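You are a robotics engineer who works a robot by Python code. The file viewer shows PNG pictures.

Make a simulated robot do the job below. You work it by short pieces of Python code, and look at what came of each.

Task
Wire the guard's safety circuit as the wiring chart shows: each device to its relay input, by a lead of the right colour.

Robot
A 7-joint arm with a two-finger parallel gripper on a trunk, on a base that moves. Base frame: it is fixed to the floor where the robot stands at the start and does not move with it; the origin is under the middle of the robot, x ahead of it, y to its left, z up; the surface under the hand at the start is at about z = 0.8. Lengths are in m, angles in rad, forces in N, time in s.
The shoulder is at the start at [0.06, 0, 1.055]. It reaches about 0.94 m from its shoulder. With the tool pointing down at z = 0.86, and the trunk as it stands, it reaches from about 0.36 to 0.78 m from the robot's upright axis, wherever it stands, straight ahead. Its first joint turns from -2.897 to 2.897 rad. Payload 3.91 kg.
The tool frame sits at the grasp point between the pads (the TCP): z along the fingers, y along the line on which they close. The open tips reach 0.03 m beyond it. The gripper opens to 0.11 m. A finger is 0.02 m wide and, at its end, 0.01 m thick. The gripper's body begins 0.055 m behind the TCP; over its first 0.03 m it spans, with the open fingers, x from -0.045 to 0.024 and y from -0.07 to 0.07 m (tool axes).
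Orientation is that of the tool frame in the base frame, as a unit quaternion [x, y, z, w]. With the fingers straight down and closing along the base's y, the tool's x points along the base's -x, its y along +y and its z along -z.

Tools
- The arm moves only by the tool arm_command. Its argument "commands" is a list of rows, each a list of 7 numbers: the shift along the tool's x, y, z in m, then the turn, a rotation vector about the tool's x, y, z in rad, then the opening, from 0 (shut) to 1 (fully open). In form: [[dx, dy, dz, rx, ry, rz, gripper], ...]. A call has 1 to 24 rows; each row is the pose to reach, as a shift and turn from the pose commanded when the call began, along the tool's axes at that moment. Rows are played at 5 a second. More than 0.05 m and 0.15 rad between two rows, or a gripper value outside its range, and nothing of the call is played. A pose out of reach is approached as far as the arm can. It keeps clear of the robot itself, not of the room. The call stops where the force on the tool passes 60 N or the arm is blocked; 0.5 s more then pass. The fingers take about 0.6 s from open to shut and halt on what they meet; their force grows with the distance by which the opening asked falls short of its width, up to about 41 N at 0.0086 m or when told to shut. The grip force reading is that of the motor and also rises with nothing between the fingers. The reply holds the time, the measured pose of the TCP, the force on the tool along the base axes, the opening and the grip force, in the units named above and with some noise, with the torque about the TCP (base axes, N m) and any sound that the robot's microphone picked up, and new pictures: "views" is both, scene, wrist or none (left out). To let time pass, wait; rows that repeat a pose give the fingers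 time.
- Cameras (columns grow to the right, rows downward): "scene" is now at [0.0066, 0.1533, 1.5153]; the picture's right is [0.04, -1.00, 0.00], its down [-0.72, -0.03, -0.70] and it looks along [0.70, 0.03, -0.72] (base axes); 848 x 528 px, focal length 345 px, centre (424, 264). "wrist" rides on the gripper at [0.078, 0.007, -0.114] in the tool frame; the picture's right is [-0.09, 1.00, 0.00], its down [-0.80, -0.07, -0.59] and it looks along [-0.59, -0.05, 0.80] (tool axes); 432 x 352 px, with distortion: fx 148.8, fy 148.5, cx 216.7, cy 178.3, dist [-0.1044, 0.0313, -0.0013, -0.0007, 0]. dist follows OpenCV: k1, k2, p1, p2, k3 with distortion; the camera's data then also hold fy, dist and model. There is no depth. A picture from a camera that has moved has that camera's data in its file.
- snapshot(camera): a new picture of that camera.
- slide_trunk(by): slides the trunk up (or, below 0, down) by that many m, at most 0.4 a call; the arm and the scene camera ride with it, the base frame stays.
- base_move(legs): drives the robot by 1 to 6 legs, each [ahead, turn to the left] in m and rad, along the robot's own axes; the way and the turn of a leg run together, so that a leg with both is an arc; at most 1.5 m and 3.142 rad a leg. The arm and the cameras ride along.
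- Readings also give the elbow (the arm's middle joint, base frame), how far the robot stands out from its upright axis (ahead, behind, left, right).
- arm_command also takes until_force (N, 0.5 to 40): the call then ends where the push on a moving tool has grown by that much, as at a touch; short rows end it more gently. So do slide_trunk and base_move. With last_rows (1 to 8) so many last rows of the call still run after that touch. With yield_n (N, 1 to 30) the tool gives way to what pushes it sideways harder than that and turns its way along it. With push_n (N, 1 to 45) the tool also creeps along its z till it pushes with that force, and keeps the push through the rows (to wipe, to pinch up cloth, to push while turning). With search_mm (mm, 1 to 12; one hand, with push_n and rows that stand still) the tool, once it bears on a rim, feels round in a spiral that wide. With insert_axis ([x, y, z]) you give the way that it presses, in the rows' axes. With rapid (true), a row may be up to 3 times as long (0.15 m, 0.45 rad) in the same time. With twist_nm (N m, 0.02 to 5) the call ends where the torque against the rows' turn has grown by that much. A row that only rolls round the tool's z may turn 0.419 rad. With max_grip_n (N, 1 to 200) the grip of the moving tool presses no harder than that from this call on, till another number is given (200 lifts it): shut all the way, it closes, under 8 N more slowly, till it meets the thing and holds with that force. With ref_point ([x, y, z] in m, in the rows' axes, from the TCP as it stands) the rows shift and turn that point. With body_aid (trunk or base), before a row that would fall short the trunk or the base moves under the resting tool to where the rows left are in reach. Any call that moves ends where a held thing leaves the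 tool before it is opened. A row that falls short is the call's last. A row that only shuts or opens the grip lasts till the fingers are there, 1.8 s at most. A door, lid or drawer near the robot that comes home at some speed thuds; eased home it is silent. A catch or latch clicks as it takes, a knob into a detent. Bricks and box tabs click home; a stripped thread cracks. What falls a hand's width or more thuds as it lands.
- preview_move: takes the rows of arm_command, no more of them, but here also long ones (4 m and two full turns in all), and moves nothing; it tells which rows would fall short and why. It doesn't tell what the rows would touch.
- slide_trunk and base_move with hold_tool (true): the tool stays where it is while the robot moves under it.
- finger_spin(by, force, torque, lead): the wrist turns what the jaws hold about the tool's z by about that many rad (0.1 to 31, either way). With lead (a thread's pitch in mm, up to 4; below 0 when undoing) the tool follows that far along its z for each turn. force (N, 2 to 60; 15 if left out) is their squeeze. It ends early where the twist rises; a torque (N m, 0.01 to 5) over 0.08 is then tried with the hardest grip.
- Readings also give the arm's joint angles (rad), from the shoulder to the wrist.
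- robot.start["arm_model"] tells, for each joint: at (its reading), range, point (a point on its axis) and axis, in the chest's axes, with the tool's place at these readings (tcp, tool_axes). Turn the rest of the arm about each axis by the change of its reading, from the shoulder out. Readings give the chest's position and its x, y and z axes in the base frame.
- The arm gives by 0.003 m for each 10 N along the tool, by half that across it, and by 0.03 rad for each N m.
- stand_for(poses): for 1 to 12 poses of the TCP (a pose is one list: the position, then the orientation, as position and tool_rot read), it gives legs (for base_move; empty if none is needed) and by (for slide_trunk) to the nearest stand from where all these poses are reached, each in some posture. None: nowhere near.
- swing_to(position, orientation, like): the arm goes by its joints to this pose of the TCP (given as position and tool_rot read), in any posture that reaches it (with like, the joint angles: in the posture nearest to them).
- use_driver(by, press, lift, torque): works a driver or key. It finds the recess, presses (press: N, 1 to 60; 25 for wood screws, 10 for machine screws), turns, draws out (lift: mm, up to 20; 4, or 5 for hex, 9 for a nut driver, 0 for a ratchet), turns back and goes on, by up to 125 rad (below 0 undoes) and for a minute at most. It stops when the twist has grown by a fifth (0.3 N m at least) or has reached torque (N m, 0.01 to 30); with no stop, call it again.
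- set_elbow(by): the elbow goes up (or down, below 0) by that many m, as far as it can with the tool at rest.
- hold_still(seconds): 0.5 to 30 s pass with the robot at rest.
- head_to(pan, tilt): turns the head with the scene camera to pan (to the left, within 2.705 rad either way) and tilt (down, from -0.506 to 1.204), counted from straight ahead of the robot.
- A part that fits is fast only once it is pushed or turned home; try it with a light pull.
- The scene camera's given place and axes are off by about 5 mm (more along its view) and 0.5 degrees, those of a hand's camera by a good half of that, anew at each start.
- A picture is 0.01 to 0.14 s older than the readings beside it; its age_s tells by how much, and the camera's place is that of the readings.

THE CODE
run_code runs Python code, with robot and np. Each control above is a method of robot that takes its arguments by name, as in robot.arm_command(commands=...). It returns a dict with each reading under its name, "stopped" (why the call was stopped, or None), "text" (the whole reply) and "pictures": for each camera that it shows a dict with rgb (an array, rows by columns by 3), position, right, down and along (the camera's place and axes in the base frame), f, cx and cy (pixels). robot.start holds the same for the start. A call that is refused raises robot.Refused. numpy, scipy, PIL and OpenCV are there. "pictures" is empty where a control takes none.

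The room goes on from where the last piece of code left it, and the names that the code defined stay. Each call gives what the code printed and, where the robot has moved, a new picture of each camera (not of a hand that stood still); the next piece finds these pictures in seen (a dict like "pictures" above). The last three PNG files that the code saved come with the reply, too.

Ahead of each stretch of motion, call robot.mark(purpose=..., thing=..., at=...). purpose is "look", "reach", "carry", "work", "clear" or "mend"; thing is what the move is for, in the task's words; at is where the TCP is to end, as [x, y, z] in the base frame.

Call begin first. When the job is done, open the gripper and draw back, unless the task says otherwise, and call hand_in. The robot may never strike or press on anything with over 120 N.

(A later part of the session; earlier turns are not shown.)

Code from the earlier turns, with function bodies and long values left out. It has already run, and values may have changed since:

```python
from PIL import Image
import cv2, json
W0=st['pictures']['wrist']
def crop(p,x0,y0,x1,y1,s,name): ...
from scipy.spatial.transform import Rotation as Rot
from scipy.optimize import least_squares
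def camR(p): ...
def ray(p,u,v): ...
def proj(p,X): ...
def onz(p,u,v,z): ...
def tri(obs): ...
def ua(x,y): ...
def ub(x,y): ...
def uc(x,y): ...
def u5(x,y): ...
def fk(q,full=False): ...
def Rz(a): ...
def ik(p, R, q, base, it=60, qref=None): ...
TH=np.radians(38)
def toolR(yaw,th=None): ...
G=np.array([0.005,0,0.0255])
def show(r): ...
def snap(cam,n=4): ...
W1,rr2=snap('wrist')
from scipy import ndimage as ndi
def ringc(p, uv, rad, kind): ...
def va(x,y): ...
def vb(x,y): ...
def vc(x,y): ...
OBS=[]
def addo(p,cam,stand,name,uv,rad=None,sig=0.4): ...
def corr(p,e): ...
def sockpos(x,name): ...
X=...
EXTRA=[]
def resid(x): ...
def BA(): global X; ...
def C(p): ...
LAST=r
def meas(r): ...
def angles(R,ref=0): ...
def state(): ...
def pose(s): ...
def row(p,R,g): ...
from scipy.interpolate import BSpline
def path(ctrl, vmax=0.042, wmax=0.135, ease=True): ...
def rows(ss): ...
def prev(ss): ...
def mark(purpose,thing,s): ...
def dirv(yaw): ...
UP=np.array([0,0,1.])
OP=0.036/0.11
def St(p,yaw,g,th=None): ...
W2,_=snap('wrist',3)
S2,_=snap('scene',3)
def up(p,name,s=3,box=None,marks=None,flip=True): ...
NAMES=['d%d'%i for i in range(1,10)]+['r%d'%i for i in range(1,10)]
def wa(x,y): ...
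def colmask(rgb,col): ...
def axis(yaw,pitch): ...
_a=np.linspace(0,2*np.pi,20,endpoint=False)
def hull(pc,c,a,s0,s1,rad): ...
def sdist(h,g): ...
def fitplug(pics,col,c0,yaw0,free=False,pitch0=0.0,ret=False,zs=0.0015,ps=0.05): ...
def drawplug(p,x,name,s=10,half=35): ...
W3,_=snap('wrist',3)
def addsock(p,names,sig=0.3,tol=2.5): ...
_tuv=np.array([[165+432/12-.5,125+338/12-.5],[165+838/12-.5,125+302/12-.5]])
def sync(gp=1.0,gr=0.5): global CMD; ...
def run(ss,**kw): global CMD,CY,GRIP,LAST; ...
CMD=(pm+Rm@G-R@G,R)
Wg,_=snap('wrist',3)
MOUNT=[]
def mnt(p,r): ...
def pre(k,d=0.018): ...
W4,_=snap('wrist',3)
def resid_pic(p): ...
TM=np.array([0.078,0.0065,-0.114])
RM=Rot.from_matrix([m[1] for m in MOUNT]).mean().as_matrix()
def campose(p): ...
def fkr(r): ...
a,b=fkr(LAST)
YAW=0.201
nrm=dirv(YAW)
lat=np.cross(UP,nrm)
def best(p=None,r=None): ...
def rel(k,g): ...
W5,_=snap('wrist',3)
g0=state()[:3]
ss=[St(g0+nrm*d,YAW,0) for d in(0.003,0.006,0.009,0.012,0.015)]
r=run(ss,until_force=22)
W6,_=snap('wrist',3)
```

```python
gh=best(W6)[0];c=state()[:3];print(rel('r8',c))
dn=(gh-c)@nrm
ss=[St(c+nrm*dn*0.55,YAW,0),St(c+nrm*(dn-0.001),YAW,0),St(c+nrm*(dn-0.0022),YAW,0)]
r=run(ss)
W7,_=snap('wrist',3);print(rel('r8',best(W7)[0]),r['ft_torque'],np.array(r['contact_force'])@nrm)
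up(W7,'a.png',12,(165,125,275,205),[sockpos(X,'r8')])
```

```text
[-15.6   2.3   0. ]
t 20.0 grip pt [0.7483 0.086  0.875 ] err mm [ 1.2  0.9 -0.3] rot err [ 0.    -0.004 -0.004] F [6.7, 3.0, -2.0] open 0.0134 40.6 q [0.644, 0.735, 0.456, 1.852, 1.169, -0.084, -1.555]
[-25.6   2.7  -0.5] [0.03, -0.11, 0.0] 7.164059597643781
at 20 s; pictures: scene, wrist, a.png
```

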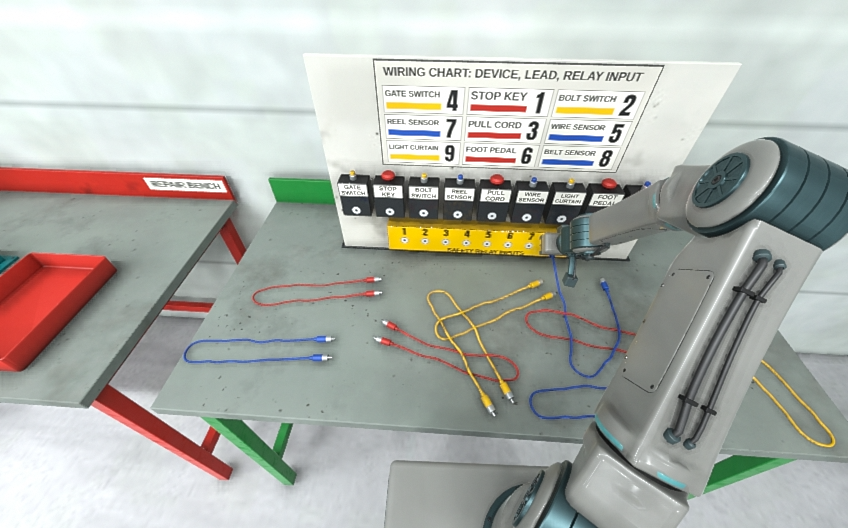

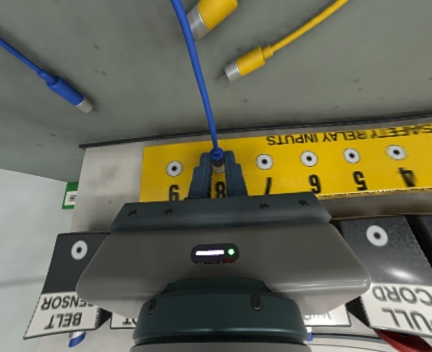

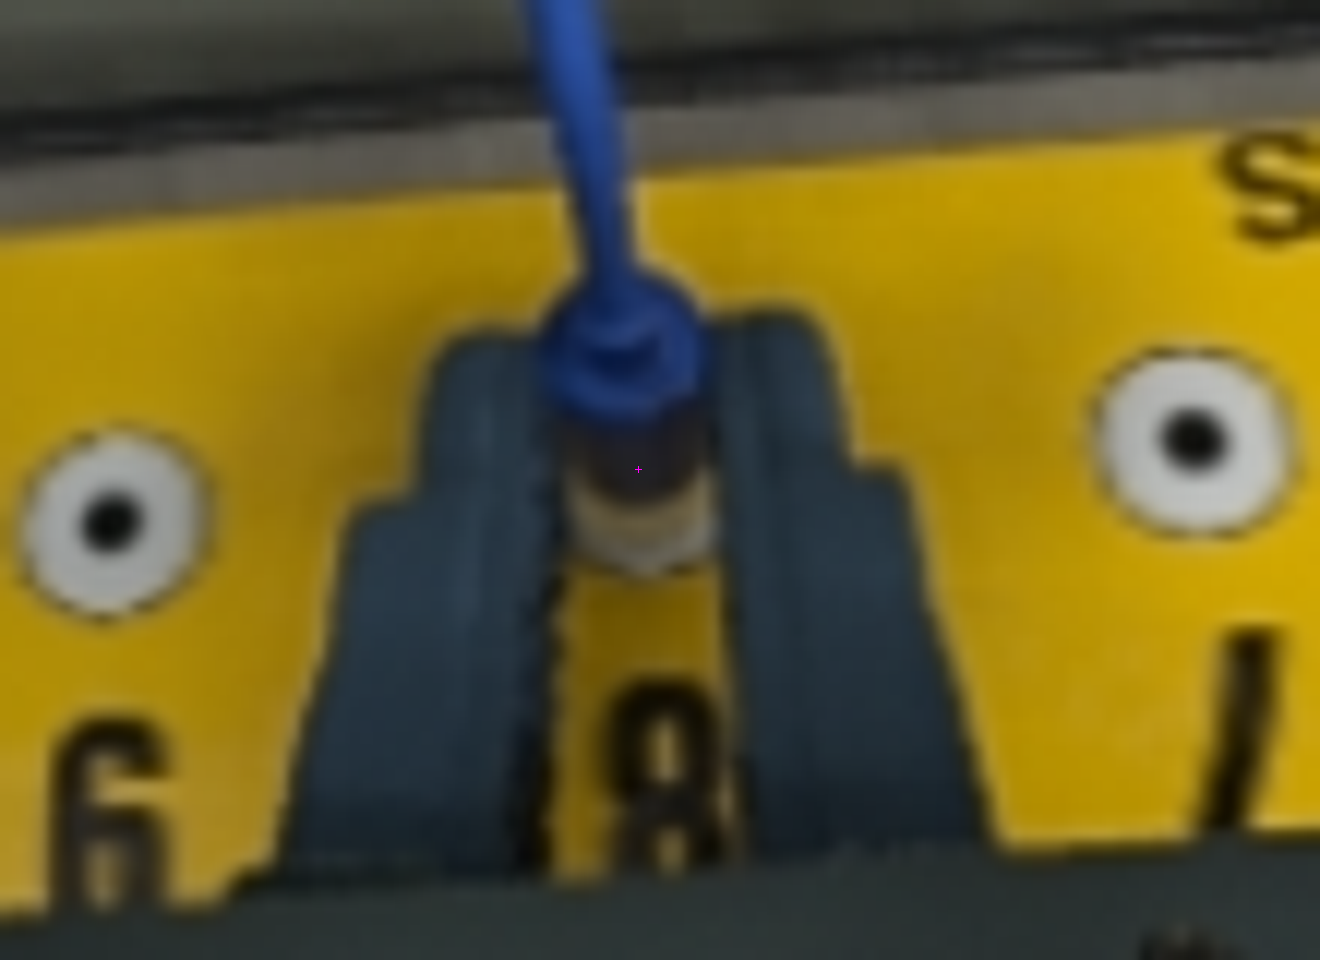

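```python
def holec(p,uv,rad):
    # centre of the dark hole
    n=int(np.ceil(rad));x0,y0=int(round(uv[0]))-n,int(round(uv[1]))-n
    if x0<0 or y0<0 or x0+2*n+1>p['rgb'].shape[1] or y0+2*n+1>p['rgb'].shape[0]: return None
    return x0,y0
def detect(p,pc,names=None,tol=3.0):
    out={}
    pm,Rm=campose(p) if p['f']<300 else (None,None)
    for k in (names or NAMES):
        P_=sockpos(X,k);c_=(P_-pc['position'])@camR(pc).T
        if c_[2]<0.05 or np.hypot(c_[0],c_[1])/c_[2]>1.6: continue
        rr=0.0125 if k[0]=='d' else 0.0095
        uv=proj(pc,P_);rim=proj(pc,P_+0.72*rr*(np.outer(np.cos(_a),lat)+np.outer(np.sin(_a),UP)));e=np.linalg.norm(rim-uv,axis=1).max()/0.72
        c=ringc(p,uv,e+2,k[0])
        if c is None or np.linalg.norm(c-uv)>tol: continue
        rim=rim+c-uv;b=p['rgb'][...,2].astype(float)
        v=ndi.map_coordinates(b,[rim[:,1],rim[:,0]],order=1);h=ndi.map_coordinates(b,[[c[1]],[c[0]]],order=1)[0]
        if v.min()<0.72*v.max() or h>0.75*v.min(): continue
        out[k]=(c,0.2*(1+e/15))
    return out
def pnp(p,det=None,verbose=True):
    pc=C(p);det=det or detect(p,pc)
    def f(e):
        q=corr(pc,e);return np.r_[np.concatenate([(proj(q,sockpos(X,k))-c)/s for k,(c,s) in det.items()]+[[]]),e[:3]/0.0015,e[3:]/0.003]
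    s=least_squares(f,np.zeros(6),x_scale=0.001,loss='soft_l1')
    if verbose: print('pnp',list(det),np.round(s.x*1000,1),'rms %.2f'%np.sqrt(np.mean(s.fun[:-6]**2)) if det else '')
    return corr(pc,s.x)
def fuse(p,r=None):
    g,R=best(p,r);q=dict(p);q['position']=g-R@G+R@TM;q['right'],q['down'],q['along']=(R@RM).T;q['g']=g;q['R']=R;return q
# second fit: near wrist views, each with its own small pose error
NEAR=[W2,W3,Wg,W4,W5,W6,W7];DET=[detect(p,C(p)) for p in NEAR];print([list(d) for d in DET])
OBS=[o for o in OBS if not any(o[0] is p for p in NEAR)];EXTRA=EXTRA[:1]
HOME=[('r8',np.array([-25.5,2.4,-0.3]))];HOME=[('r8',sockpos(X,'r8')+nrm*-0.0255+lat*0.0024+UP*-0.0003)]
def BA2():
    global X
    n=len(X)
    def f(v):
        x=v[:n];r=[resid(x)]
        for i,(p,d) in enumerate(zip(NEAR,DET)):
            e=v[n+6*i:n+6*i+6];q=corr(corr(p,x[6:12]),e)
            r+=[((proj(q,np.array([sockpos(x,k) for k in d])).reshape(-1,2)-np.array([c for c,s in d.values()]))/np.array([[s] for c,s in d.values()])).ravel(),e[:3]/0.0008,e[3:]/0.002]
        for k,g in HOME:
            d=g-sockpos(x,k);r.append([d@lat/0.0005,d[2]/0.0007])
        r.append(((proj(corr(W3,x[6:12]),_tp2)-_tuv)/[0.35,0.8]).ravel())
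        return np.concatenate(r)
    s=least_squares(f,np.r_[X,np.zeros(6*len(NEAR))],x_scale=0.01,loss='soft_l1',f_scale=1.5,max_nfev=15);X=s.x[:n];sd=np.sqrt(np.diag(np.linalg.inv(s.jac.T@s.jac)))
    print('rms',np.sqrt(np.mean(s.fun**2)),'scene',X[:6],'wrist',X[6:12],'\npanel',X[12:21],'\n  +-',sd[12:21])
a,b=campose(W3);_tp2=np.array([a+b@np.array([0.0095,y*0.0182,0.0295]) for y in(-1,1)])
BA2();YAW=X[14];nrm=dirv(YAW);lat=np.cross(UP,nrm)
for p in(W5,W6,W7):
    q=pnp(p);print(camR(q)@(sockpos(X,'r8')-q['position']),camR(q)@nrm)
print(rel('r8',HOME[0][1]),rel('r8',state()[:3]))
S3,_=snap('scene',3)
c0=onz(C(S3),605,286,0.8072);xp=fitplug([W7,S3],'B',c0,0.2);drawplug(W7,xp,'a.png')
```

```text
[['d6', 'r6', 'r7', 'r8'], ['r6', 'r7'], ['r6', 'r7'], ['d5', 'r3', 'r4', 'r5', 'r6', 'r7', 'r9'], ['d5', 'r4', 'r5', 'r6', 'r7', 'r9'], ['d5', 'r4', 'r5', 'r6', 'r7', 'r9'], ['d5', 'd9', 'r4', 'r5', 'r6', 'r7', 'r9']]
rms 0.4983855164580532 scene [-0.0029  0.0031  0.0068 -0.0023 -0.0003 -0.0009] wrist [-0.0015 -0.0005 -0.0042 -0.001   0.0047 -0.0029] 
panel [ 0.7378  0.2542  0.2058  0.97    0.8748  0.0859  0.056   0.0004 -0.    ] 
  +- [0.0011 0.0006 0.0018 0.0006 0.0005 0.0002 0.0001 0.0004 0.0003]
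pnp ['d5', 'd9', 'r4', 'r5', 'r6', 'r7', 'r9'] [-0.2  0.9 -1.1 -0.9 -0.8  1.3] rms 0.19
[ 0.0024 -0.0153  0.1877] [0.0666 0.2657 0.9618]
pnp ['d5', 'd9', 'r4', 'r5', 'r6', 'r7', 'r9'] [-0.1  0.7 -1.  -0.5 -0.5  0.4] rms 0.24
[ 0.002  -0.0167  0.1823] [0.071  0.2726 0.9595]
pnp ['d5', 'd9', 'r4', 'r5', 'r6', 'r7', 'r9'] [ 0.4 -1.1 -0.5  0.6 -0.2  0.3] rms 0.23
[ 0.002  -0.0167  0.1824] [0.071  0.2609 0.9628]
[-23.7   0.8   0.1] [-25.9   0.7   0.5]
plug [ 0.7354 -0.071   0.8074] yaw 0.218 pitch -0.000 rms 0.38
at 20 s; pictures: a.png
```

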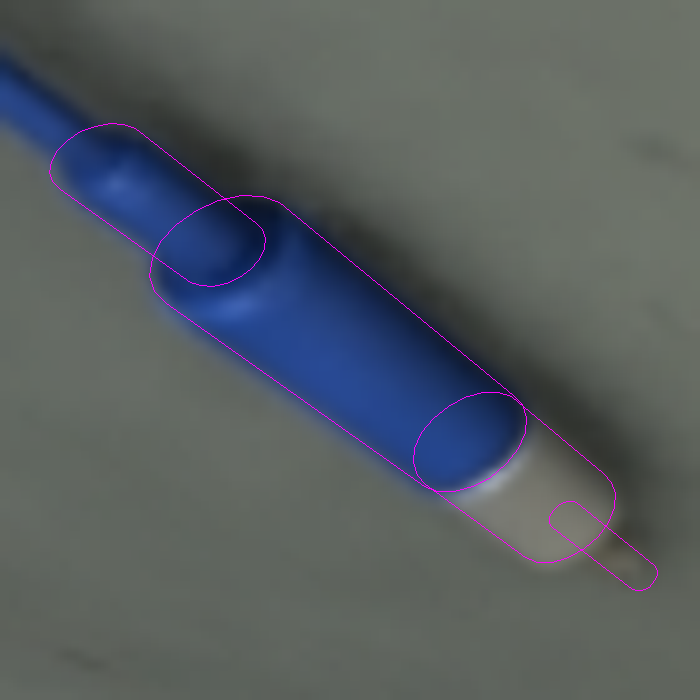

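```python
ZP=0.8072;ZG=0.8078
_q=pnp(W7);HCAM=camR(_q)@(sockpos(X,'r8')-_q['position']);ACAM=camR(C(W7))@(campose(W7)[1]@np.array([-np.cos(TH),0,np.sin(TH)]));print(HCAM,ACAM)
WREF=W7
def path(ctrl,vmax=0.042,wmax=0.135,tail=(0.8,0.5,0.25,0.08),start=None):
    P=np.array([state() if start is None else start]+[np.array(c,float) for c in ctrl]);k=min(3,len(P)-1);n=len(P)
    kn=np.r_[np.zeros(k),np.linspace(0,1,n-k+1),np.ones(k)];u=np.linspace(0,1,400);Sx=BSpline(kn,P,k)(u)
    ps=[pose(s) for s in Sx]
    c=np.r_[0,np.cumsum([max(np.linalg.norm(ps[i+1][0]-ps[i][0])/vmax,np.hypot(Sx[i+1,3]-Sx[i,3],Sx[i+1,4]-Sx[i,4])/wmax,1e-9) for i in range(399)])]
    n1=max(0,int(np.ceil(c[-1]-0.5-sum(tail))));w=np.r_[0.5,np.ones(n1),tail]
    cc=np.cumsum(w)/w.sum()*c[-1]
    return [np.array([np.interp(v,c,Sx[:,j]) for j in range(6)]) for v in cc]
def release(thing):
    s=state();s[5]=OP;mark('clear',thing,s);return run([s])
def hover(x,h=0.035): return St(np.r_[x[:2],ZP]+h*UP-0.4*h*dirv(x[3]),x[3],OP)
def out(): return St(state()[:3]+0.04*UP-0.035*nrm,YAW,OP)
def look():
    w,_=snap('wrist',2);return fuse(w)
release('blue lead in relay input 8')
hv=hover(xp);ss=path([out(),St(hv[:3]+0.045*UP-0.015*nrm,xp[3],OP),hv],vmax=0.035)
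mark('reach','blue lead, second plug',hv);r=run(ss)
W8=look();print(W8['g']-hv[:3]);xp=fitplug([W8],'B',xp[:3],xp[3]);drawplug(W8,xp,'a.png')
```

```text
pnp ['d5', 'd9', 'r4', 'r5', 'r6', 'r7', 'r9'] [ 0.4 -1.1 -0.5  0.6 -0.2  0.3] rms 0.23
[ 0.002  -0.0167  0.1824] [0.0645 0.2634 0.9626]
t 21.4 grip pt [0.749  0.0839 0.8756] err mm [ 1.9 -1.2  0.3] rot err [ 0.    -0.004 -0.004] F [-0.2, 0.7, -0.5] open 0.0365 0.1 q [0.639, 0.733, 0.447, 1.848, 1.169, -0.079, -1.553]
  >> ['mean force: [0.44, 0.41, 0.0]']
t 23.7 grip pt [ 0.7202 -0.0744  0.8433] err mm [-1.4 -0.4  1.1] rot err [-0.001  0.006  0.   ] F [-0.6, 0.0, 0.7] open 0.0365 0.1 q [0.972, 0.824, 0.468, 1.805, 0.99, 0.091, -1.684]
[-0.0018 -0.0011 -0.0001]
plug [ 0.731  -0.0706  0.8075] yaw 0.232 pitch -0.000 rms 0.28
at 24 s; pictures: scene, wrist, a.png
```

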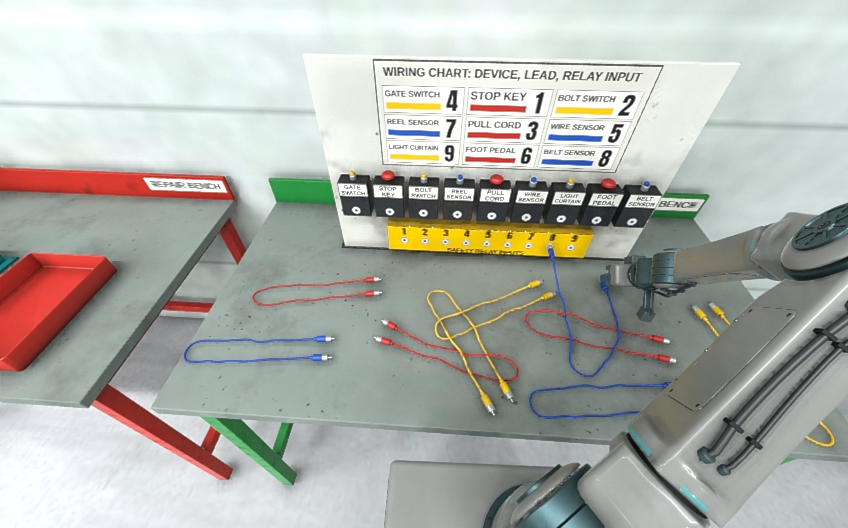

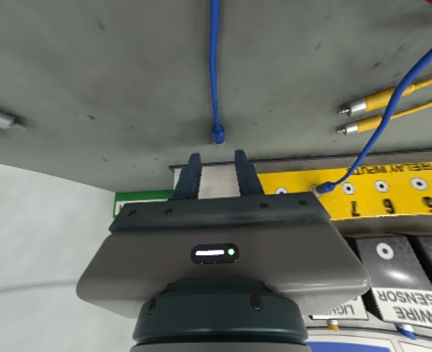

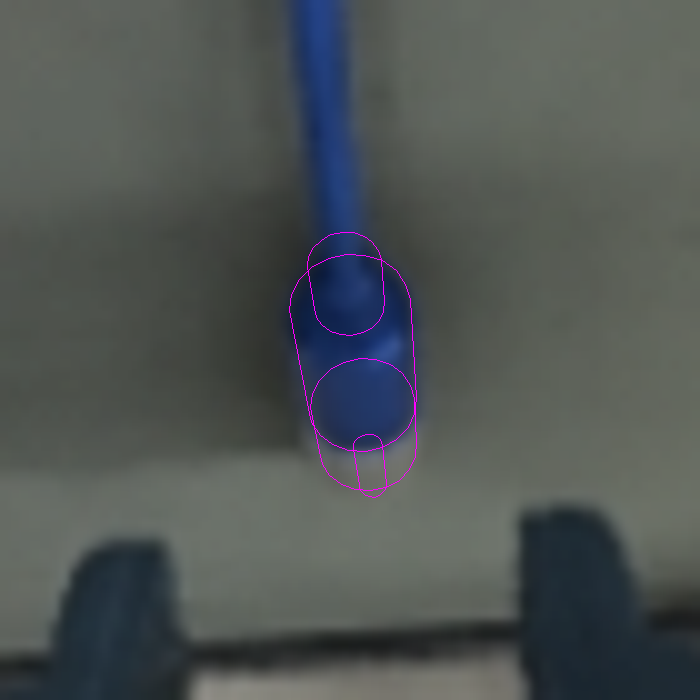

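```python
def grasp(x,thing,z=ZG,back=0.001,th=None):
    global WG
    P=np.r_[x[:2],z]-back*dirv(x[3]);t=St(P,x[3],OP*0.85,th);mark('reach',thing,t)
    ss=path([St(P+0.014*UP,x[3],OP,th),t],vmax=0.02,tail=(0.5,0.25,0.06));c=t.copy();c[5]=0
    r=run(ss+[c]);WG=look();print('grasp at',WG['g'],'vs',P);return r
def carry(k,thing,via,d=0.014,vmax=0.038,wmax=0.135,dry=False):
    t=St(sockpos(X,k)-nrm*(0.035+d),YAW,0);ss=path(via+[St(sockpos(X,k)-nrm*(0.035+d+0.035),YAW,0),t],vmax=vmax,wmax=wmax,tail=(0.75,0.5,0.28,0.12,0.03))
    if dry: return prev(ss)
    mark('carry',thing,t);return run(ss)
def align(k,name='a.png'):
    global WA
    WA=look();q=pnp(WA);Cq=camR(q);tip=q['position']+Cq.T@(HCAM+0.011*ACAM);d=tip-sockpos(X,k);a=Cq.T@ACAM
    e=np.array([d@nrm,d@lat,d[2]]);print('tip by picture (n,lat,z) mm',np.round(e*1000,1),'axis err',round(a@lat,3),round(a[2],3),'| grip by readings',rel(k,WA['g']),'cmd',rel(k,state()[:3]))
    ims=[np.array(Image.fromarray(p['rgb']).crop((195,140,240,185)).resize((720,720),Image.BICUBIC)) for p in(WREF,WA)]
    for im in ims:
        for (u,v) in[(627,348),(636,505),(640,548)]: cv2.drawMarker(im,(int((u/12-30)*16),int((v/12-15)*16)),(255,0,255),cv2.MARKER_CROSS,15,1)
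        cv2.circle(im,(int((627/12-30)*16),int((348/12-15)*16)),112,(0,255,0),1)
    Image.fromarray(np.hstack(ims)).save(name);return e
xp[:2]=0.7*xp[:2]+0.3*np.array([0.7354,-0.071])
r=grasp(xp,'blue lead, second plug')
if 0.012<r['opening']<0.015:
    s=state();r=carry('d9','blue lead to the belt sensor',[St(s[:3]+0.06*UP-0.005*nrm,s[3],0)]);E=align('d9')
```

```text
t 25.4 grip pt [ 0.7313 -0.0724  0.8068] err mm [-0.  -1.3 -1. ] rot err [-0.002  0.005 -0.007] F [-0.3, -0.6, 0.5] open 0.0134 41.0 q [0.998, 0.935, 0.527, 1.758, 0.955, 0.028, -1.717]
grasp at [ 0.7305 -0.0722  0.8064] vs [ 0.7314 -0.071   0.8078]
t 27.5 grip pt [ 0.7606 -0.0935  0.9683] err mm [ 0.7 -1.3 -1.6] rot err [0.002 0.004 0.003] F [-0.7, -0.5, 0.2] open 0.0134 41.2 q [0.649, 0.634, 0.035, 1.597, 0.803, 0.476, -1.248]
pnp ['d6', 'd7', 'd8', 'r6', 'r7', 'r9'] [ 0.9 -0.1 -0.1  0.1 -0.7  0.6] rms 0.23
tip by picture (n,lat,z) mm [-14.2  -1.1  -1.7] axis err 0.001 -0.003 | grip by readings [-48.8  -1.6  -2.4] cmd [-49.  -0.   0.]
at 28 s; pictures: scene, wrist, a.png
```

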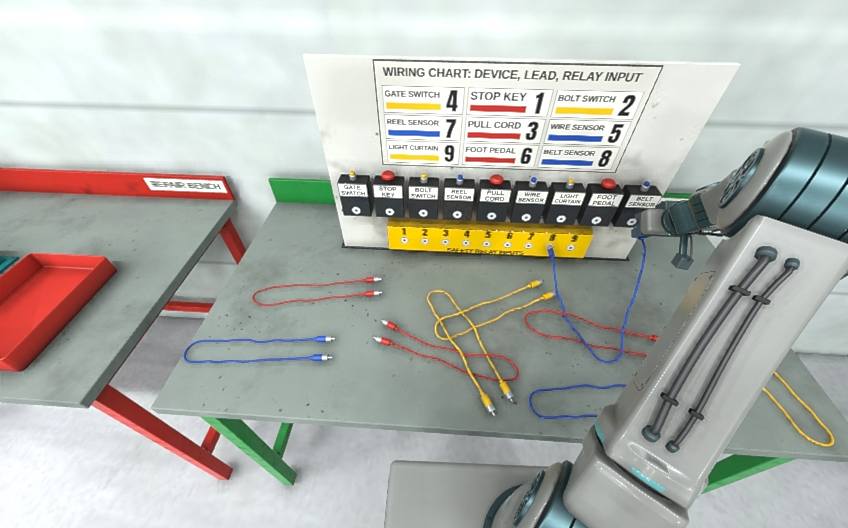

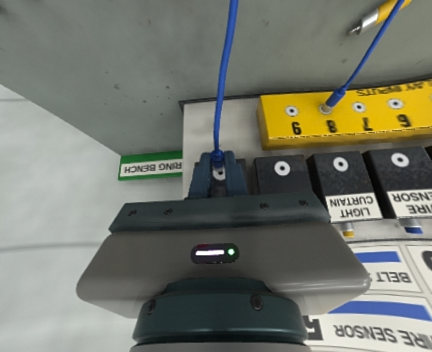

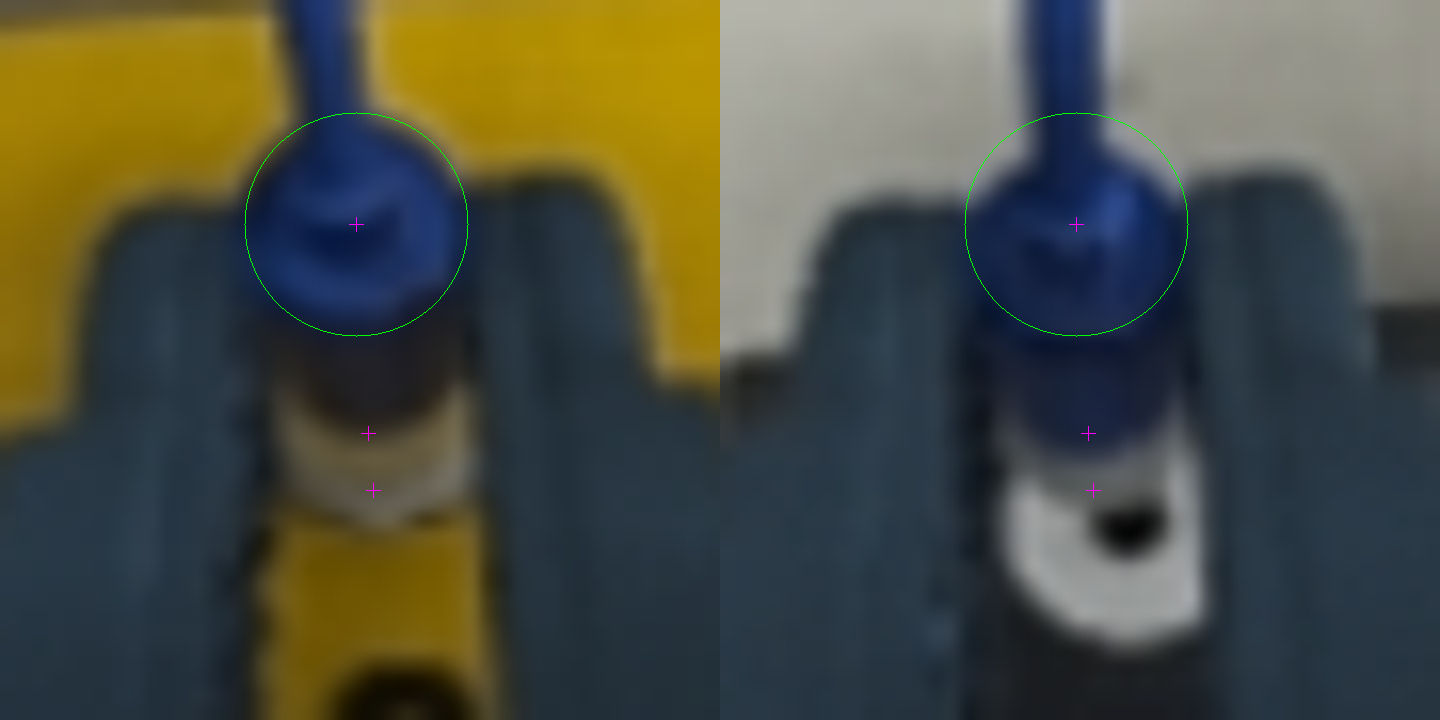

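```python
def shiftcmd(d):
    global CMD
    CMD=(CMD[0]+d,CMD[1])
def runn(ss,**kw):
    # rows along the socket's axis: after a stop only the depth of the commanded pose changes
    global CMD
    r=run(ss,**kw)
    if r['stopped']:
        p,R=pose(ss[-1]);g=best()[0];CMD=(p+nrm*((g-ss[-1][:3])@nrm+0.0003*-(np.array(r['contact_force'])@nrm)),R)
    else: CMD=pose(ss[-1])
    return r
def Fn(r): return round(float(np.array(r['contact_force'])@nrm),1)
LOG=[]
def enter(k,thing,E,dz=0.0,dl=0.0,dth=0.0,dyaw=0.0,gain=1.0):
    # E: tip error by picture for the reference grip; dz, dl: how far the tip sits higher / more left in this grip
    global INS
    s=state();c=rel(k,s[:3])/1000
    shiftcmd(gain*(lat*(E[1]-c[1])+UP*(E[2]-c[2]))+0.7*nrm*((WA['g']-s[:3])@nrm))
    o=sockpos(X,k)-0.035*nrm-dz*UP-dl*lat;f=lambda d:St(o+nrm*d,YAW+dyaw,0,TH+dth);INS=f
    mark('work',thing,f(0.011));d0=(state()[:3]-o)@nrm
    r=runn([f(d) for d in(d0*0.7,d0*0.4,-0.0025,0.0,0.003,0.006)],until_force=7)
    dep=(best()[0]-o)@nrm;print('depth mm',round(dep*1000,1),'Fn',Fn(r),rel(k,best()[0]));return dep,r
def press(k,to=0.0195,lim=20):
    global GH
    f=INS;d0=(state()[:3]-f(0)[:3])@nrm;n=max(2,int(np.ceil((to-d0)/0.0042)))
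    r=runn([f(d) for d in np.linspace(d0,to,n+1)[1:]],until_force=lim);GH=best()[0]
    print('home?',rel(k,GH),'Fn',Fn(r),'snap' in r['text']);return 'snap' in r['text'],r
def pull(k,by=0.0012):
    f=INS;d0=(state()[:3]-f(0)[:3])@nrm;dh=(GH-f(0)[:3])@nrm
    r=runn([f(0.45*d0+0.55*dh),f(dh),f(dh-by)]);global WH
    WH=look();q=pnp(WH,verbose=False);h=camR(q)@(sockpos(X,k)-q['position'])
    print('pull',rel(k,WH['g']),'Fn',Fn(r),'socket in camera - ref mm',np.round((h-HCAM)*1000,1));LOG.append((k,WH,WH['g'],r['contact_force'],state()));return r
def plug(k,thing,E,**kw):
    dep,r=enter(k,thing,E,**kw)
    if dep<0.0025: print('NOT IN');return False
    ok='snap' in r['text'];ok2,r=press(k)
    if not(ok or ok2): print('NO SNAP');return False
    pull(k);return True
plug('d9','blue lead into the belt sensor',E,dz=0.001)
```

```text
t 29.1 grip pt [ 0.7769 -0.0893  0.9697] err mm [-2.5 -1.2  0.9] rot err [0.002 0.008 0.003] F [-6.1, 0.0, -0.5] open 0.0133 40.9 q [0.611, 0.667, 0.005, 1.531, 0.771, 0.504, -1.189]
depth mm 2.7 Fn -6.0 [-32.3  -0.4  -0.4]
t 30.2 grip pt [ 0.7826 -0.0877  0.971 ] err mm [-9.8 -2.1  2.3] rot err [-0.002  0.019 -0.002] F [-21.5, -0.1, -0.8] open 0.0133 41.6 q [0.579, 0.682, -0.024, 1.497, 0.745, 0.52, -1.143]
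  >> ['heard: snap']
home? [-26.2  -0.1   1.1] Fn -21.1 True
t 31.0 grip pt [ 0.7824 -0.0866  0.9689] err mm [ 1.2  1.5 -0. ] rot err [-0.005 -0.001 -0.006] F [4.9, -1.4, -2.6] open 0.0133 40.9 q [0.581, 0.667, -0.024, 1.529, 0.794, 0.494, -1.19]
pull [-25.7   0.8  -1.4] Fn 4.5 socket in camera - ref mm [-0.1  1.1  1.9]
at 31 s; pictures: scene, wrist
```

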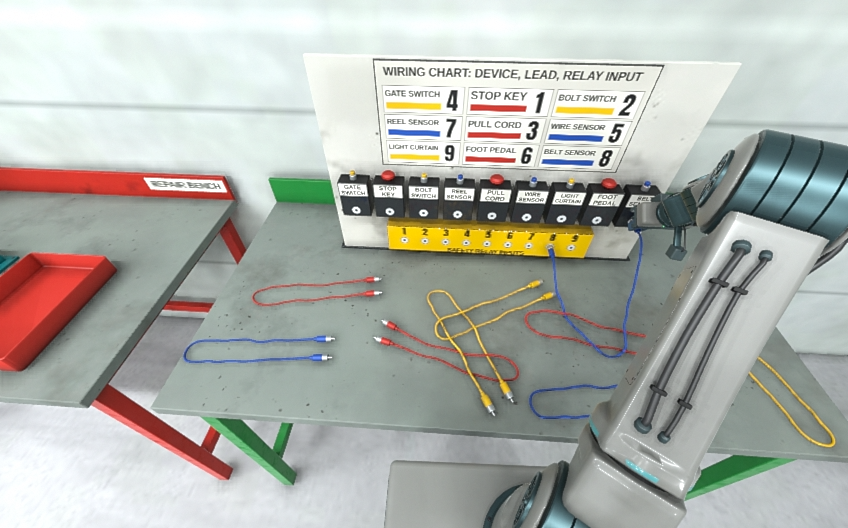

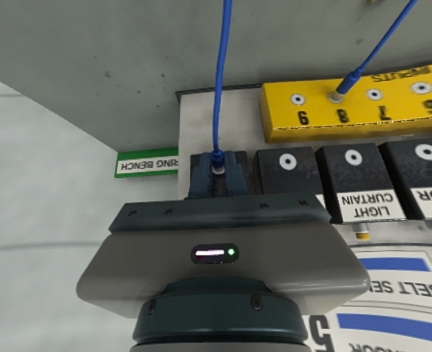

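```python
def scene():
    s,_=snap('scene',2);return s
Sn=scene()
xp=fitplug([S2,W1],'Y',[0.6988,-0.2919,ZP],0.42)
release('blue lead in the belt sensor')
hv=hover(xp);ss=path([St(state()[:3]+0.03*UP-0.05*nrm,YAW,OP),St(hv[:3]+0.08*UP-0.015*nrm,xp[3],OP),hv],vmax=0.04)
t=prev(ss)
if 'every row' in t:
    mark('reach','yellow lead, first plug',hv);r=run(ss)
    Wh=look();print(Wh['g']-hv[:3]);xp=fitplug([Wh,S2],'Y',xp[:3],xp[3]);drawplug(Wh,xp,'a.png')
```

```text
plug [ 0.6988 -0.2927  0.8072] yaw 0.418 pitch -0.000 rms 0.33
t 33.0 grip pt [ 0.7827 -0.0869  0.9704] err mm [1.5 1.2 1.5] rot err [-0.005 -0.001 -0.006] F [0.2, -0.1, -0.7] open 0.0362 0.1 q [0.579, 0.668, -0.024, 1.525, 0.792, 0.494, -1.187]
  >> ['mean force: [0.1, 0.22, -0.02]']
11 rows: every row is in reach
t 35.7 grip pt [ 0.6829 -0.2985  0.8432] err mm [-3.1 -0.1  1. ] rot err [ 0.002  0.    -0.008] F [-0.7, 0.5, -0.2] open 0.0362 0.1 q [1.068, 0.995, 0.086, 1.297, 0.824, 0.778, -1.791]
[-0.0035  0.0005  0.0005]
plug [ 0.699  -0.2925  0.8073] yaw 0.459 pitch 0.000 rms 0.36
at 36 s; pictures: scene, wrist, a.png
```

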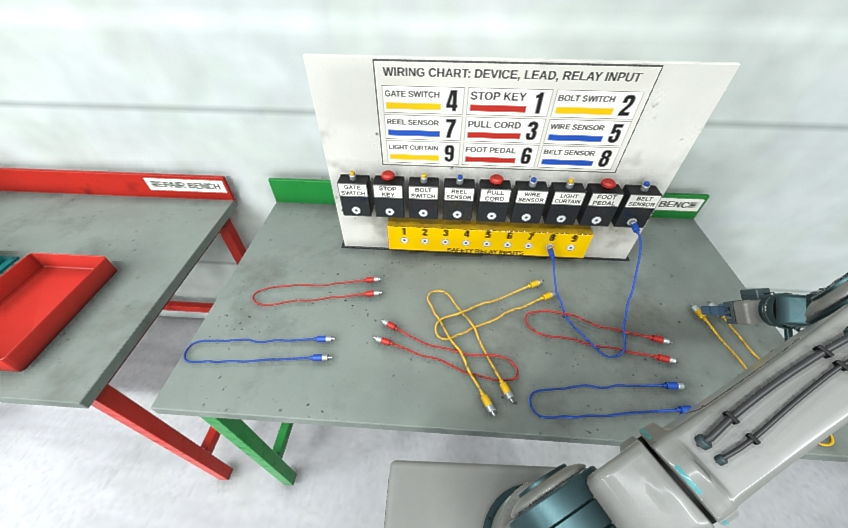

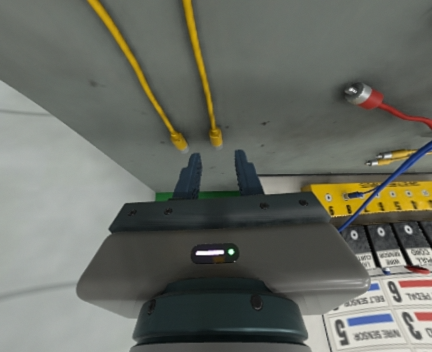

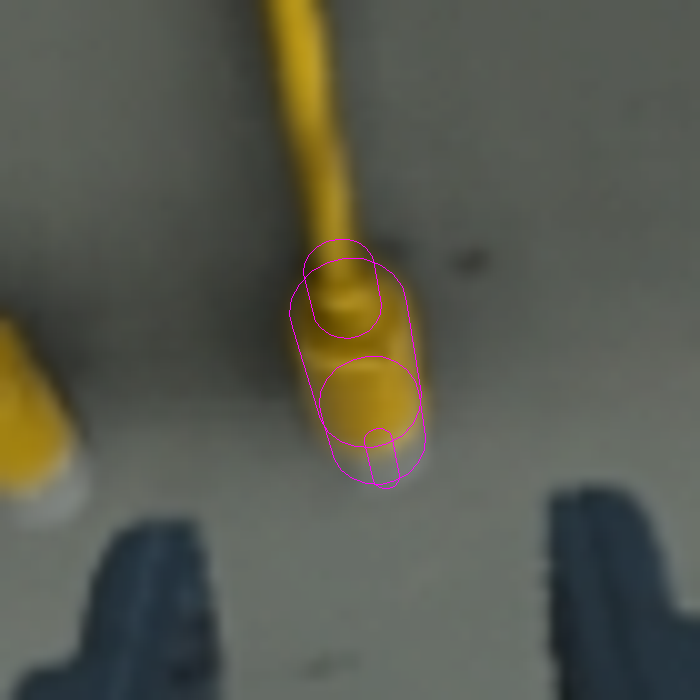

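```python
def PN(n,t,z): return np.r_[X[12:14],z]+n*nrm+t*lat
def NT(p): d=np.array(p[:2])-X[12:14];return np.round([d@nrm[:2],d@lat[:2]],3)
def soft(W,gp=0.4,gr=0.25):
    global CMD
    gc=CMD[0]+CMD[1]@G;R=Rot.from_rotvec(gr*Rot.from_matrix(W['R']@CMD[1].T).as_rotvec()).as_matrix()@CMD[1];CMD=(gc+gp*(W['g']-gc)-R@G,R)
soft(Wh);ZG=0.8076
r=grasp(xp,'yellow lead, first plug',back=0.0);soft(WG,0.6)
if 0.012<r['opening']<0.015:
    s=state();r=carry('r9','yellow lead to relay input 9',[St(s[:3]+0.09*UP,s[3],0),St(PN(-0.19,-0.42,0.95),0.33,0),St(PN(-0.17,-0.235,0.92),YAW,0)]);E=align('r9')
```

```text
t 37.5 grip pt [ 0.6973 -0.2916  0.8072] err mm [-1.7  0.9 -0.6] rot err [ 0.002  0.003 -0.001] F [0.2, -0.5, 1.0] open 0.0128 40.8 q [1.052, 1.089, 0.098, 1.213, 0.806, 0.785, -1.812]
grasp at [ 0.6969 -0.2915  0.8069] vs [ 0.699  -0.2925  0.8078]
t 41.4 grip pt [0.7372 0.0252 0.8759] err mm [1.2 0.3 1.2] rot err [-0.005  0.001  0.   ] F [-0.4, -0.9, 0.2] open 0.0128 41.4 q [0.794, 0.733, 0.489, 1.859, 1.824, -0.026, -2.327]
pnp ['d5', 'r4', 'r5', 'r6', 'r7'] [-0.2 -0.3  0.4  0.8 -0.4  1. ] rms 0.16
tip by picture (n,lat,z) mm [-13.5  -0.8   1.6] axis err 0.002 -0.003 | grip by readings [-48.3  -0.3   1.3] cmd [-49.   0.   0.]
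at 42 s; pictures: scene, wrist, a.png
```

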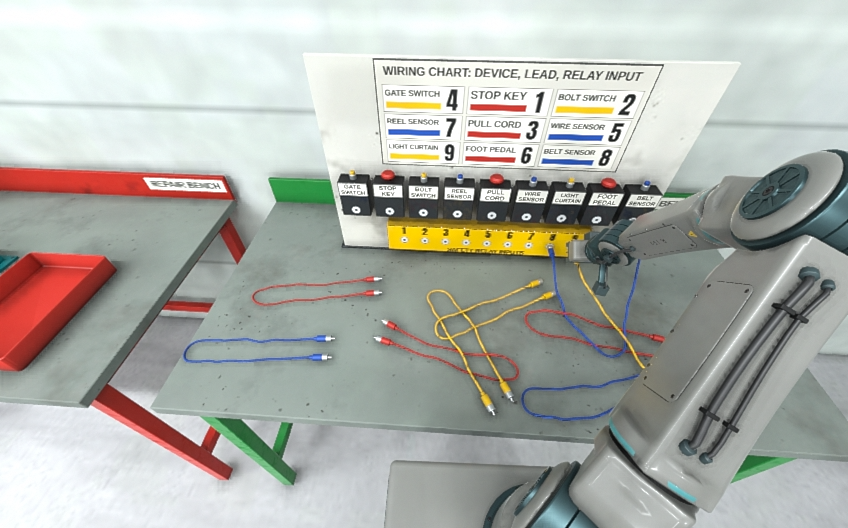

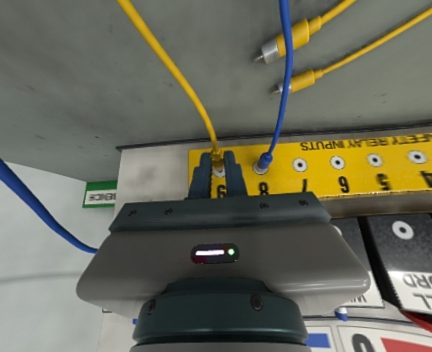

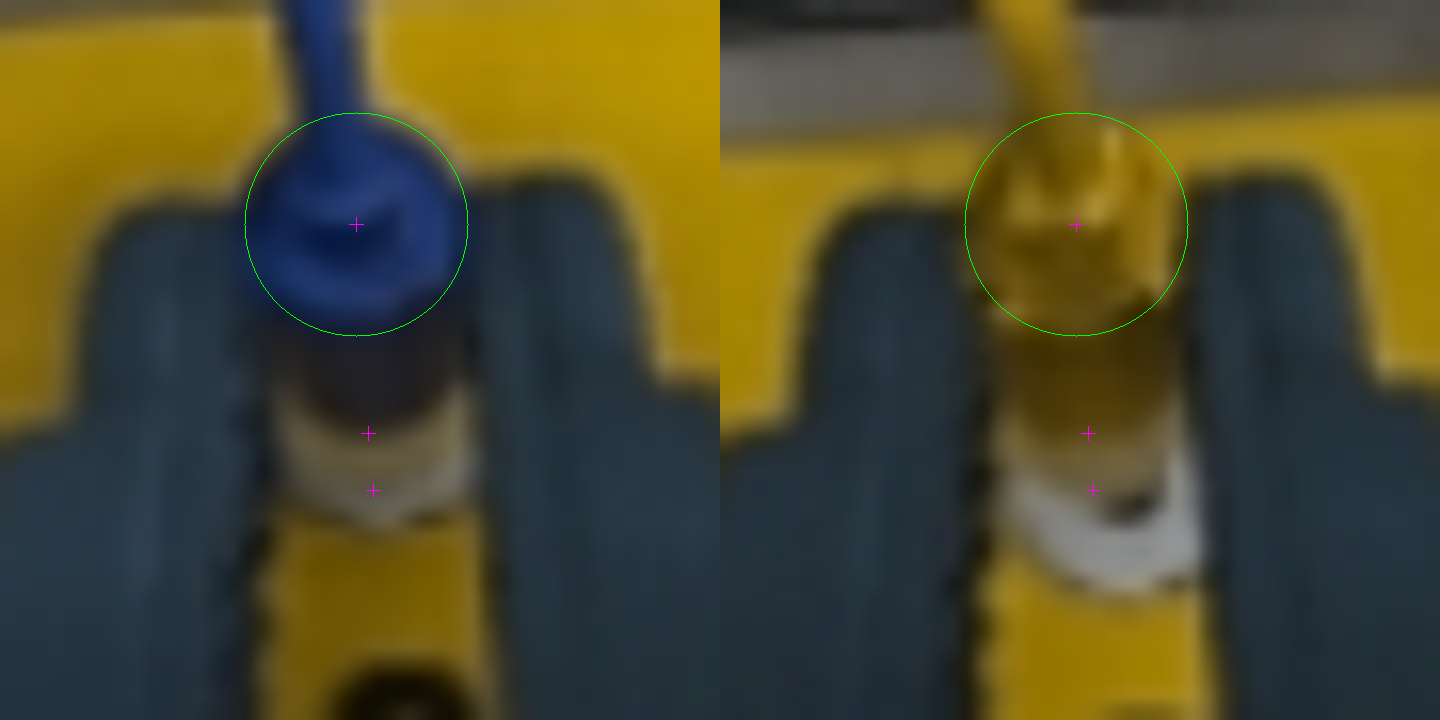

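```python
plug('r9','yellow lead into relay input 9',E,dz=0.0006)
Sn=scene()
```

```text
t 43.1 grip pt [0.7534 0.029  0.8739] err mm [-2.1  0.  -0.2] rot err [-0.002  0.002 -0.003] F [-6.4, 0.9, 1.2] open 0.0128 40.8 q [0.803, 0.784, 0.539, 1.796, 1.918, -0.084, -2.435]
depth mm 4.5 Fn -6.1 [-30.5   0.3  -0.3]
t 44.2 grip pt [0.76   0.0298 0.8741] err mm [-8.4 -1.9  0.1] rot err [-0.003  0.012 -0.003] F [-19.4, -1.7, 2.5] open 0.0128 40.5 q [0.834, 0.817, 0.602, 1.765, 1.929, -0.141, -2.473]
  >> ['heard: snap']
home? [-24.9   0.9  -0.4] Fn -19.3 True
t 45.2 grip pt [0.7598 0.0305 0.8744] err mm [1.3 0.9 0.2] rot err [ 0.001 -0.004 -0.004] F [2.9, 0.4, 2.0] open 0.0128 41.1 q [0.796, 0.791, 0.536, 1.784, 1.902, -0.08, -2.419]
pull [-24.1   0.9  -1.2] Fn 2.9 socket in camera - ref mm [-0.5  0.7  0.6]
at 45 s; pictures: scene, wrist
```

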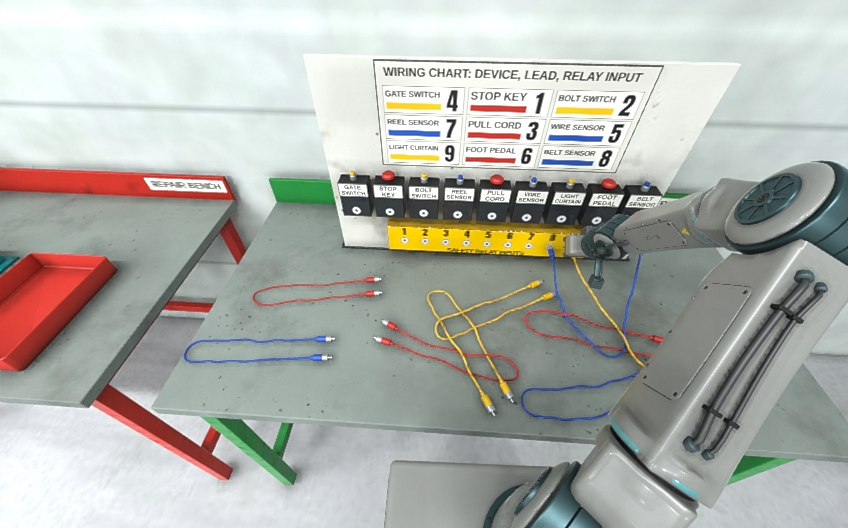

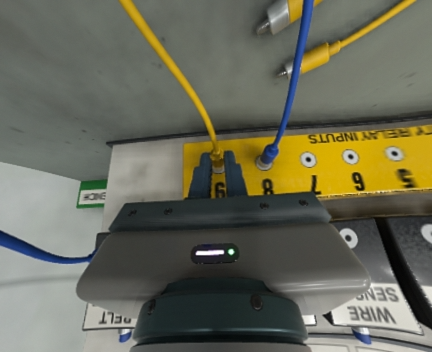

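```python
DONE=['r8','d9','r9']
_bx=np.array([[x,y,z] for x in np.linspace(-0.047,0.028,5) for y in np.linspace(-0.072,0.072,13) for z in(-0.055,-0.08,-0.105,-0.125)])
_wr=np.array([[0.05*np.cos(a),0.05*np.sin(a),z] for a in _a[::2] for z in(-0.14,-0.19,-0.24)])
_cm=np.array([[0.088+x,0.007+y,-0.128+z] for x in(-.022,.022) for y in(-.022,.022) for z in(-.022,.022)])
_fg=np.array([[x,y,z] for x in(-.01,.01) for y in(-.03,.03) for z in(0.028,0,-0.03)])
def clear(ss):
    mf=mp=mt=9;who=None
    for s in ss:
        p,R=pose(s);B=np.r_[_bx,_wr,_cm]@R.T+p;A=np.r_[B,_fg@R.T+p];d=A-np.r_[X[12:14],0];n=d@nrm;t=d@lat
        face=np.where((np.abs(t)<0.40)&(A[:,2]<1.09),-n,np.where(np.abs(t)<0.45,0.045-n,9));mf=min(mf,face.min());mt=min(mt,B[:,2].min()-0.8)
        for k in DONE:
            e=A-sockpos(X,k);en=e@nrm;dd=np.sqrt((en-np.clip(en,-0.055,0))**2+(e@lat)**2+e[:,2]**2)-0.007
            if dd.min()<mp: mp=dd.min();who=k
    print('clearance face %.3f plugs %.3f (%s) bench %.3f'%(mf,mp,who,mt));return min(mf,mp,mt)
xp=fitplug([WH,Sn],'Y',[0.6922,0.1127,ZP],-0.82);print(NT(xp))
release('yellow lead in relay input 9')
hv=hover(xp);ss=path([St(state()[:3]+0.05*UP-0.035*nrm,YAW,OP),St(PN(-0.11,-0.15,0.93),-0.5,OP),St(hv[:3]+0.03*UP-0.01*nrm,xp[3],OP),hv],vmax=0.035)
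clear(ss[2:]);clear([St(np.r_[xp[:2],ZG],xp[3],OP)]);t=prev(ss)
```

```text
plug [0.6904 0.1122 0.8072] yaw -0.818 pitch -0.000 rms 0.56
[-0.075 -0.129]
t 45.7 grip pt [0.7577 0.0303 0.873 ] err mm [-0.6  0.8 -1.1] rot err [-0.003  0.005 -0.003] F [0.1, -0.6, 0.4] open 0.0363 0.1 q [0.81, 0.798, 0.557, 1.782, 1.908, -0.101, -2.433]
  >> ['mean force: [0.83, -0.11, 0.54]']
clearance face 0.026 plugs 0.034 (r8) bench 0.081
clearance face 0.018 plugs 0.053 (r8) bench 0.047
12 rows: every row is in reach
at 46 s; pictures: scene, wrist
```

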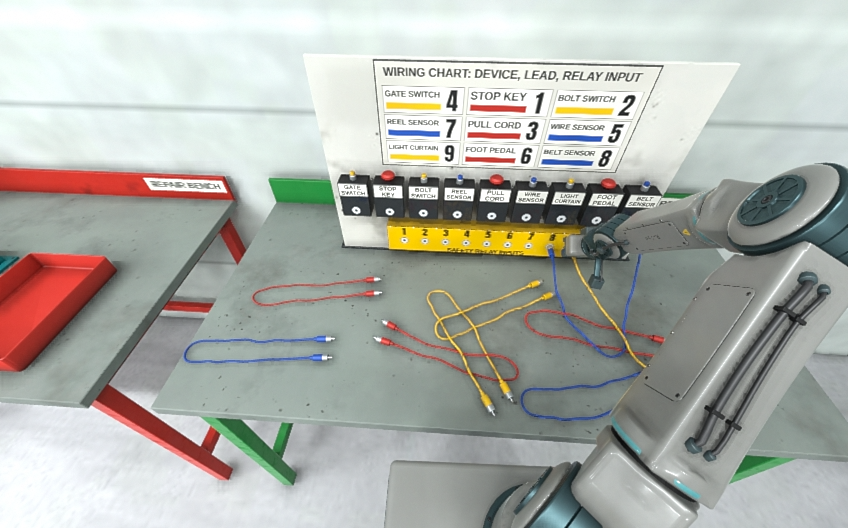

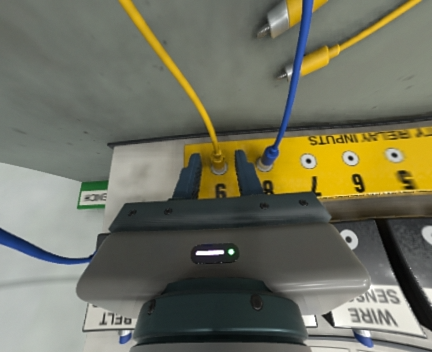

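```python
mark('reach','second yellow lead, first plug',hv);r=run(ss)
Wh=look();print(Wh['g']-hv[:3]);xp=fitplug([Wh,Sn],'Y',xp[:3],xp[3]);drawplug(Wh,xp,'a.png')
```

```text
t 48.5 grip pt [0.6813 0.1221 0.8414] err mm [ 0.6 -0.3 -0.8] rot err [-0.001  0.004 -0.001] F [0.1, -0.4, 0.2] open 0.0363 0.0 q [-0.473, 0.827, -0.567, 1.876, 2.452, -0.316, -1.332]
[ 0.0012  0.0002 -0.0012]
plug [0.6899 0.1111 0.8072] yaw -0.874 pitch 0.000 rms 0.42
at 49 s; pictures: scene, wrist, a.png
```

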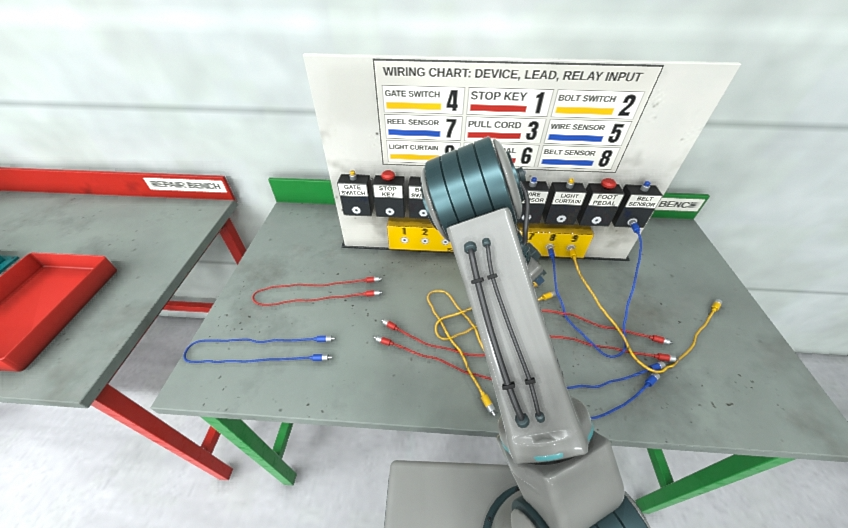

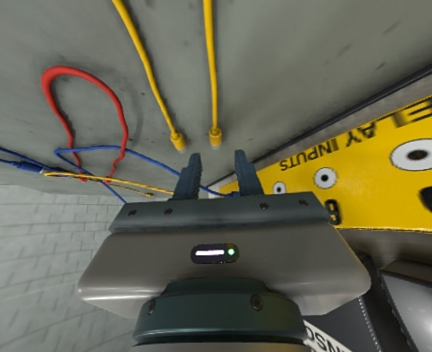

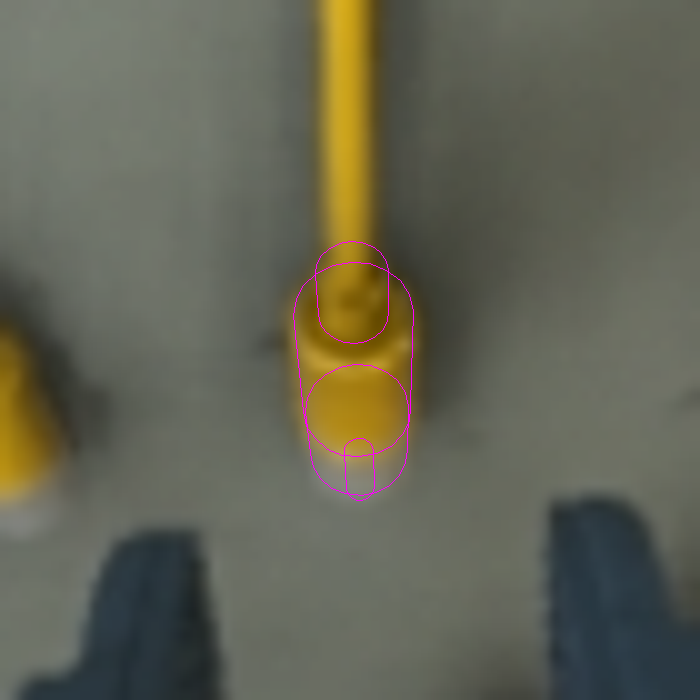

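```python
def carry(k,thing,via,d=0.014,vmax=0.038,wmax=0.135,go=True):
    t=St(sockpos(X,k)-nrm*(0.035+d),YAW,0);ss=path(via+[St(sockpos(X,k)-nrm*(0.035+d+0.035),YAW,0),t],vmax=vmax,wmax=wmax,tail=(0.75,0.5,0.28,0.12,0.03))
    c=clear(ss[1:]);tx=prev(ss)
    if not go or c<0.008 or 'every row' not in tx: print('not run');return None
    mark('carry',thing,t);return run(ss)
soft(Wh)
r=grasp(xp,'second yellow lead, first plug',back=0.0);soft(WG,0.6)
if 0.012<r['opening']<0.015:
    s=state();r=carry('r4','yellow lead to relay input 4',[St(s[:3]+0.06*UP-0.01*nrm,s[3],0),St(PN(-0.11,0.0,0.89),-0.1,0)])
    if r: E=align('r4')
```

```text
t 50.3 grip pt [0.6897 0.1104 0.8075] err mm [-0.  -0.5 -0.3] rot err [-0.004  0.004 -0.004] F [-0.6, -0.7, -0.3] open 0.0134 41.7 q [-0.417, 0.913, -0.527, 1.817, 2.419, -0.325, -1.239]
grasp at [0.6898 0.1109 0.8075] vs [0.6899 0.1111 0.8078]
clearance face 0.033 plugs 0.052 (r8) bench 0.094
13 rows: every row is in reach
t 54.2 grip pt [0.6783 0.2989 0.8744] err mm [-0.4  0.1 -0.3] rot err [-0.006 -0.001 -0.004] F [0.7, 0.6, -0.4] open 0.0134 40.8 q [-0.808, 0.822, -0.841, 1.972, 1.965, 0.368, -1.485]
pnp ['d2', 'd7', 'r1', 'r2', 'r3', 'r5', 'r6', 'r7'] [-0.  -0.9 -0.5  1.4 -0.2  1.8] rms 0.20
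tip by picture (n,lat,z) mm [-15.5  -0.8  -0.1] axis err -0.005 -0.003 | grip by readings [-49.4  -0.3   0.1] cmd [-49.   0.   0.]
at 54 s; pictures: scene, wrist, a.png
```

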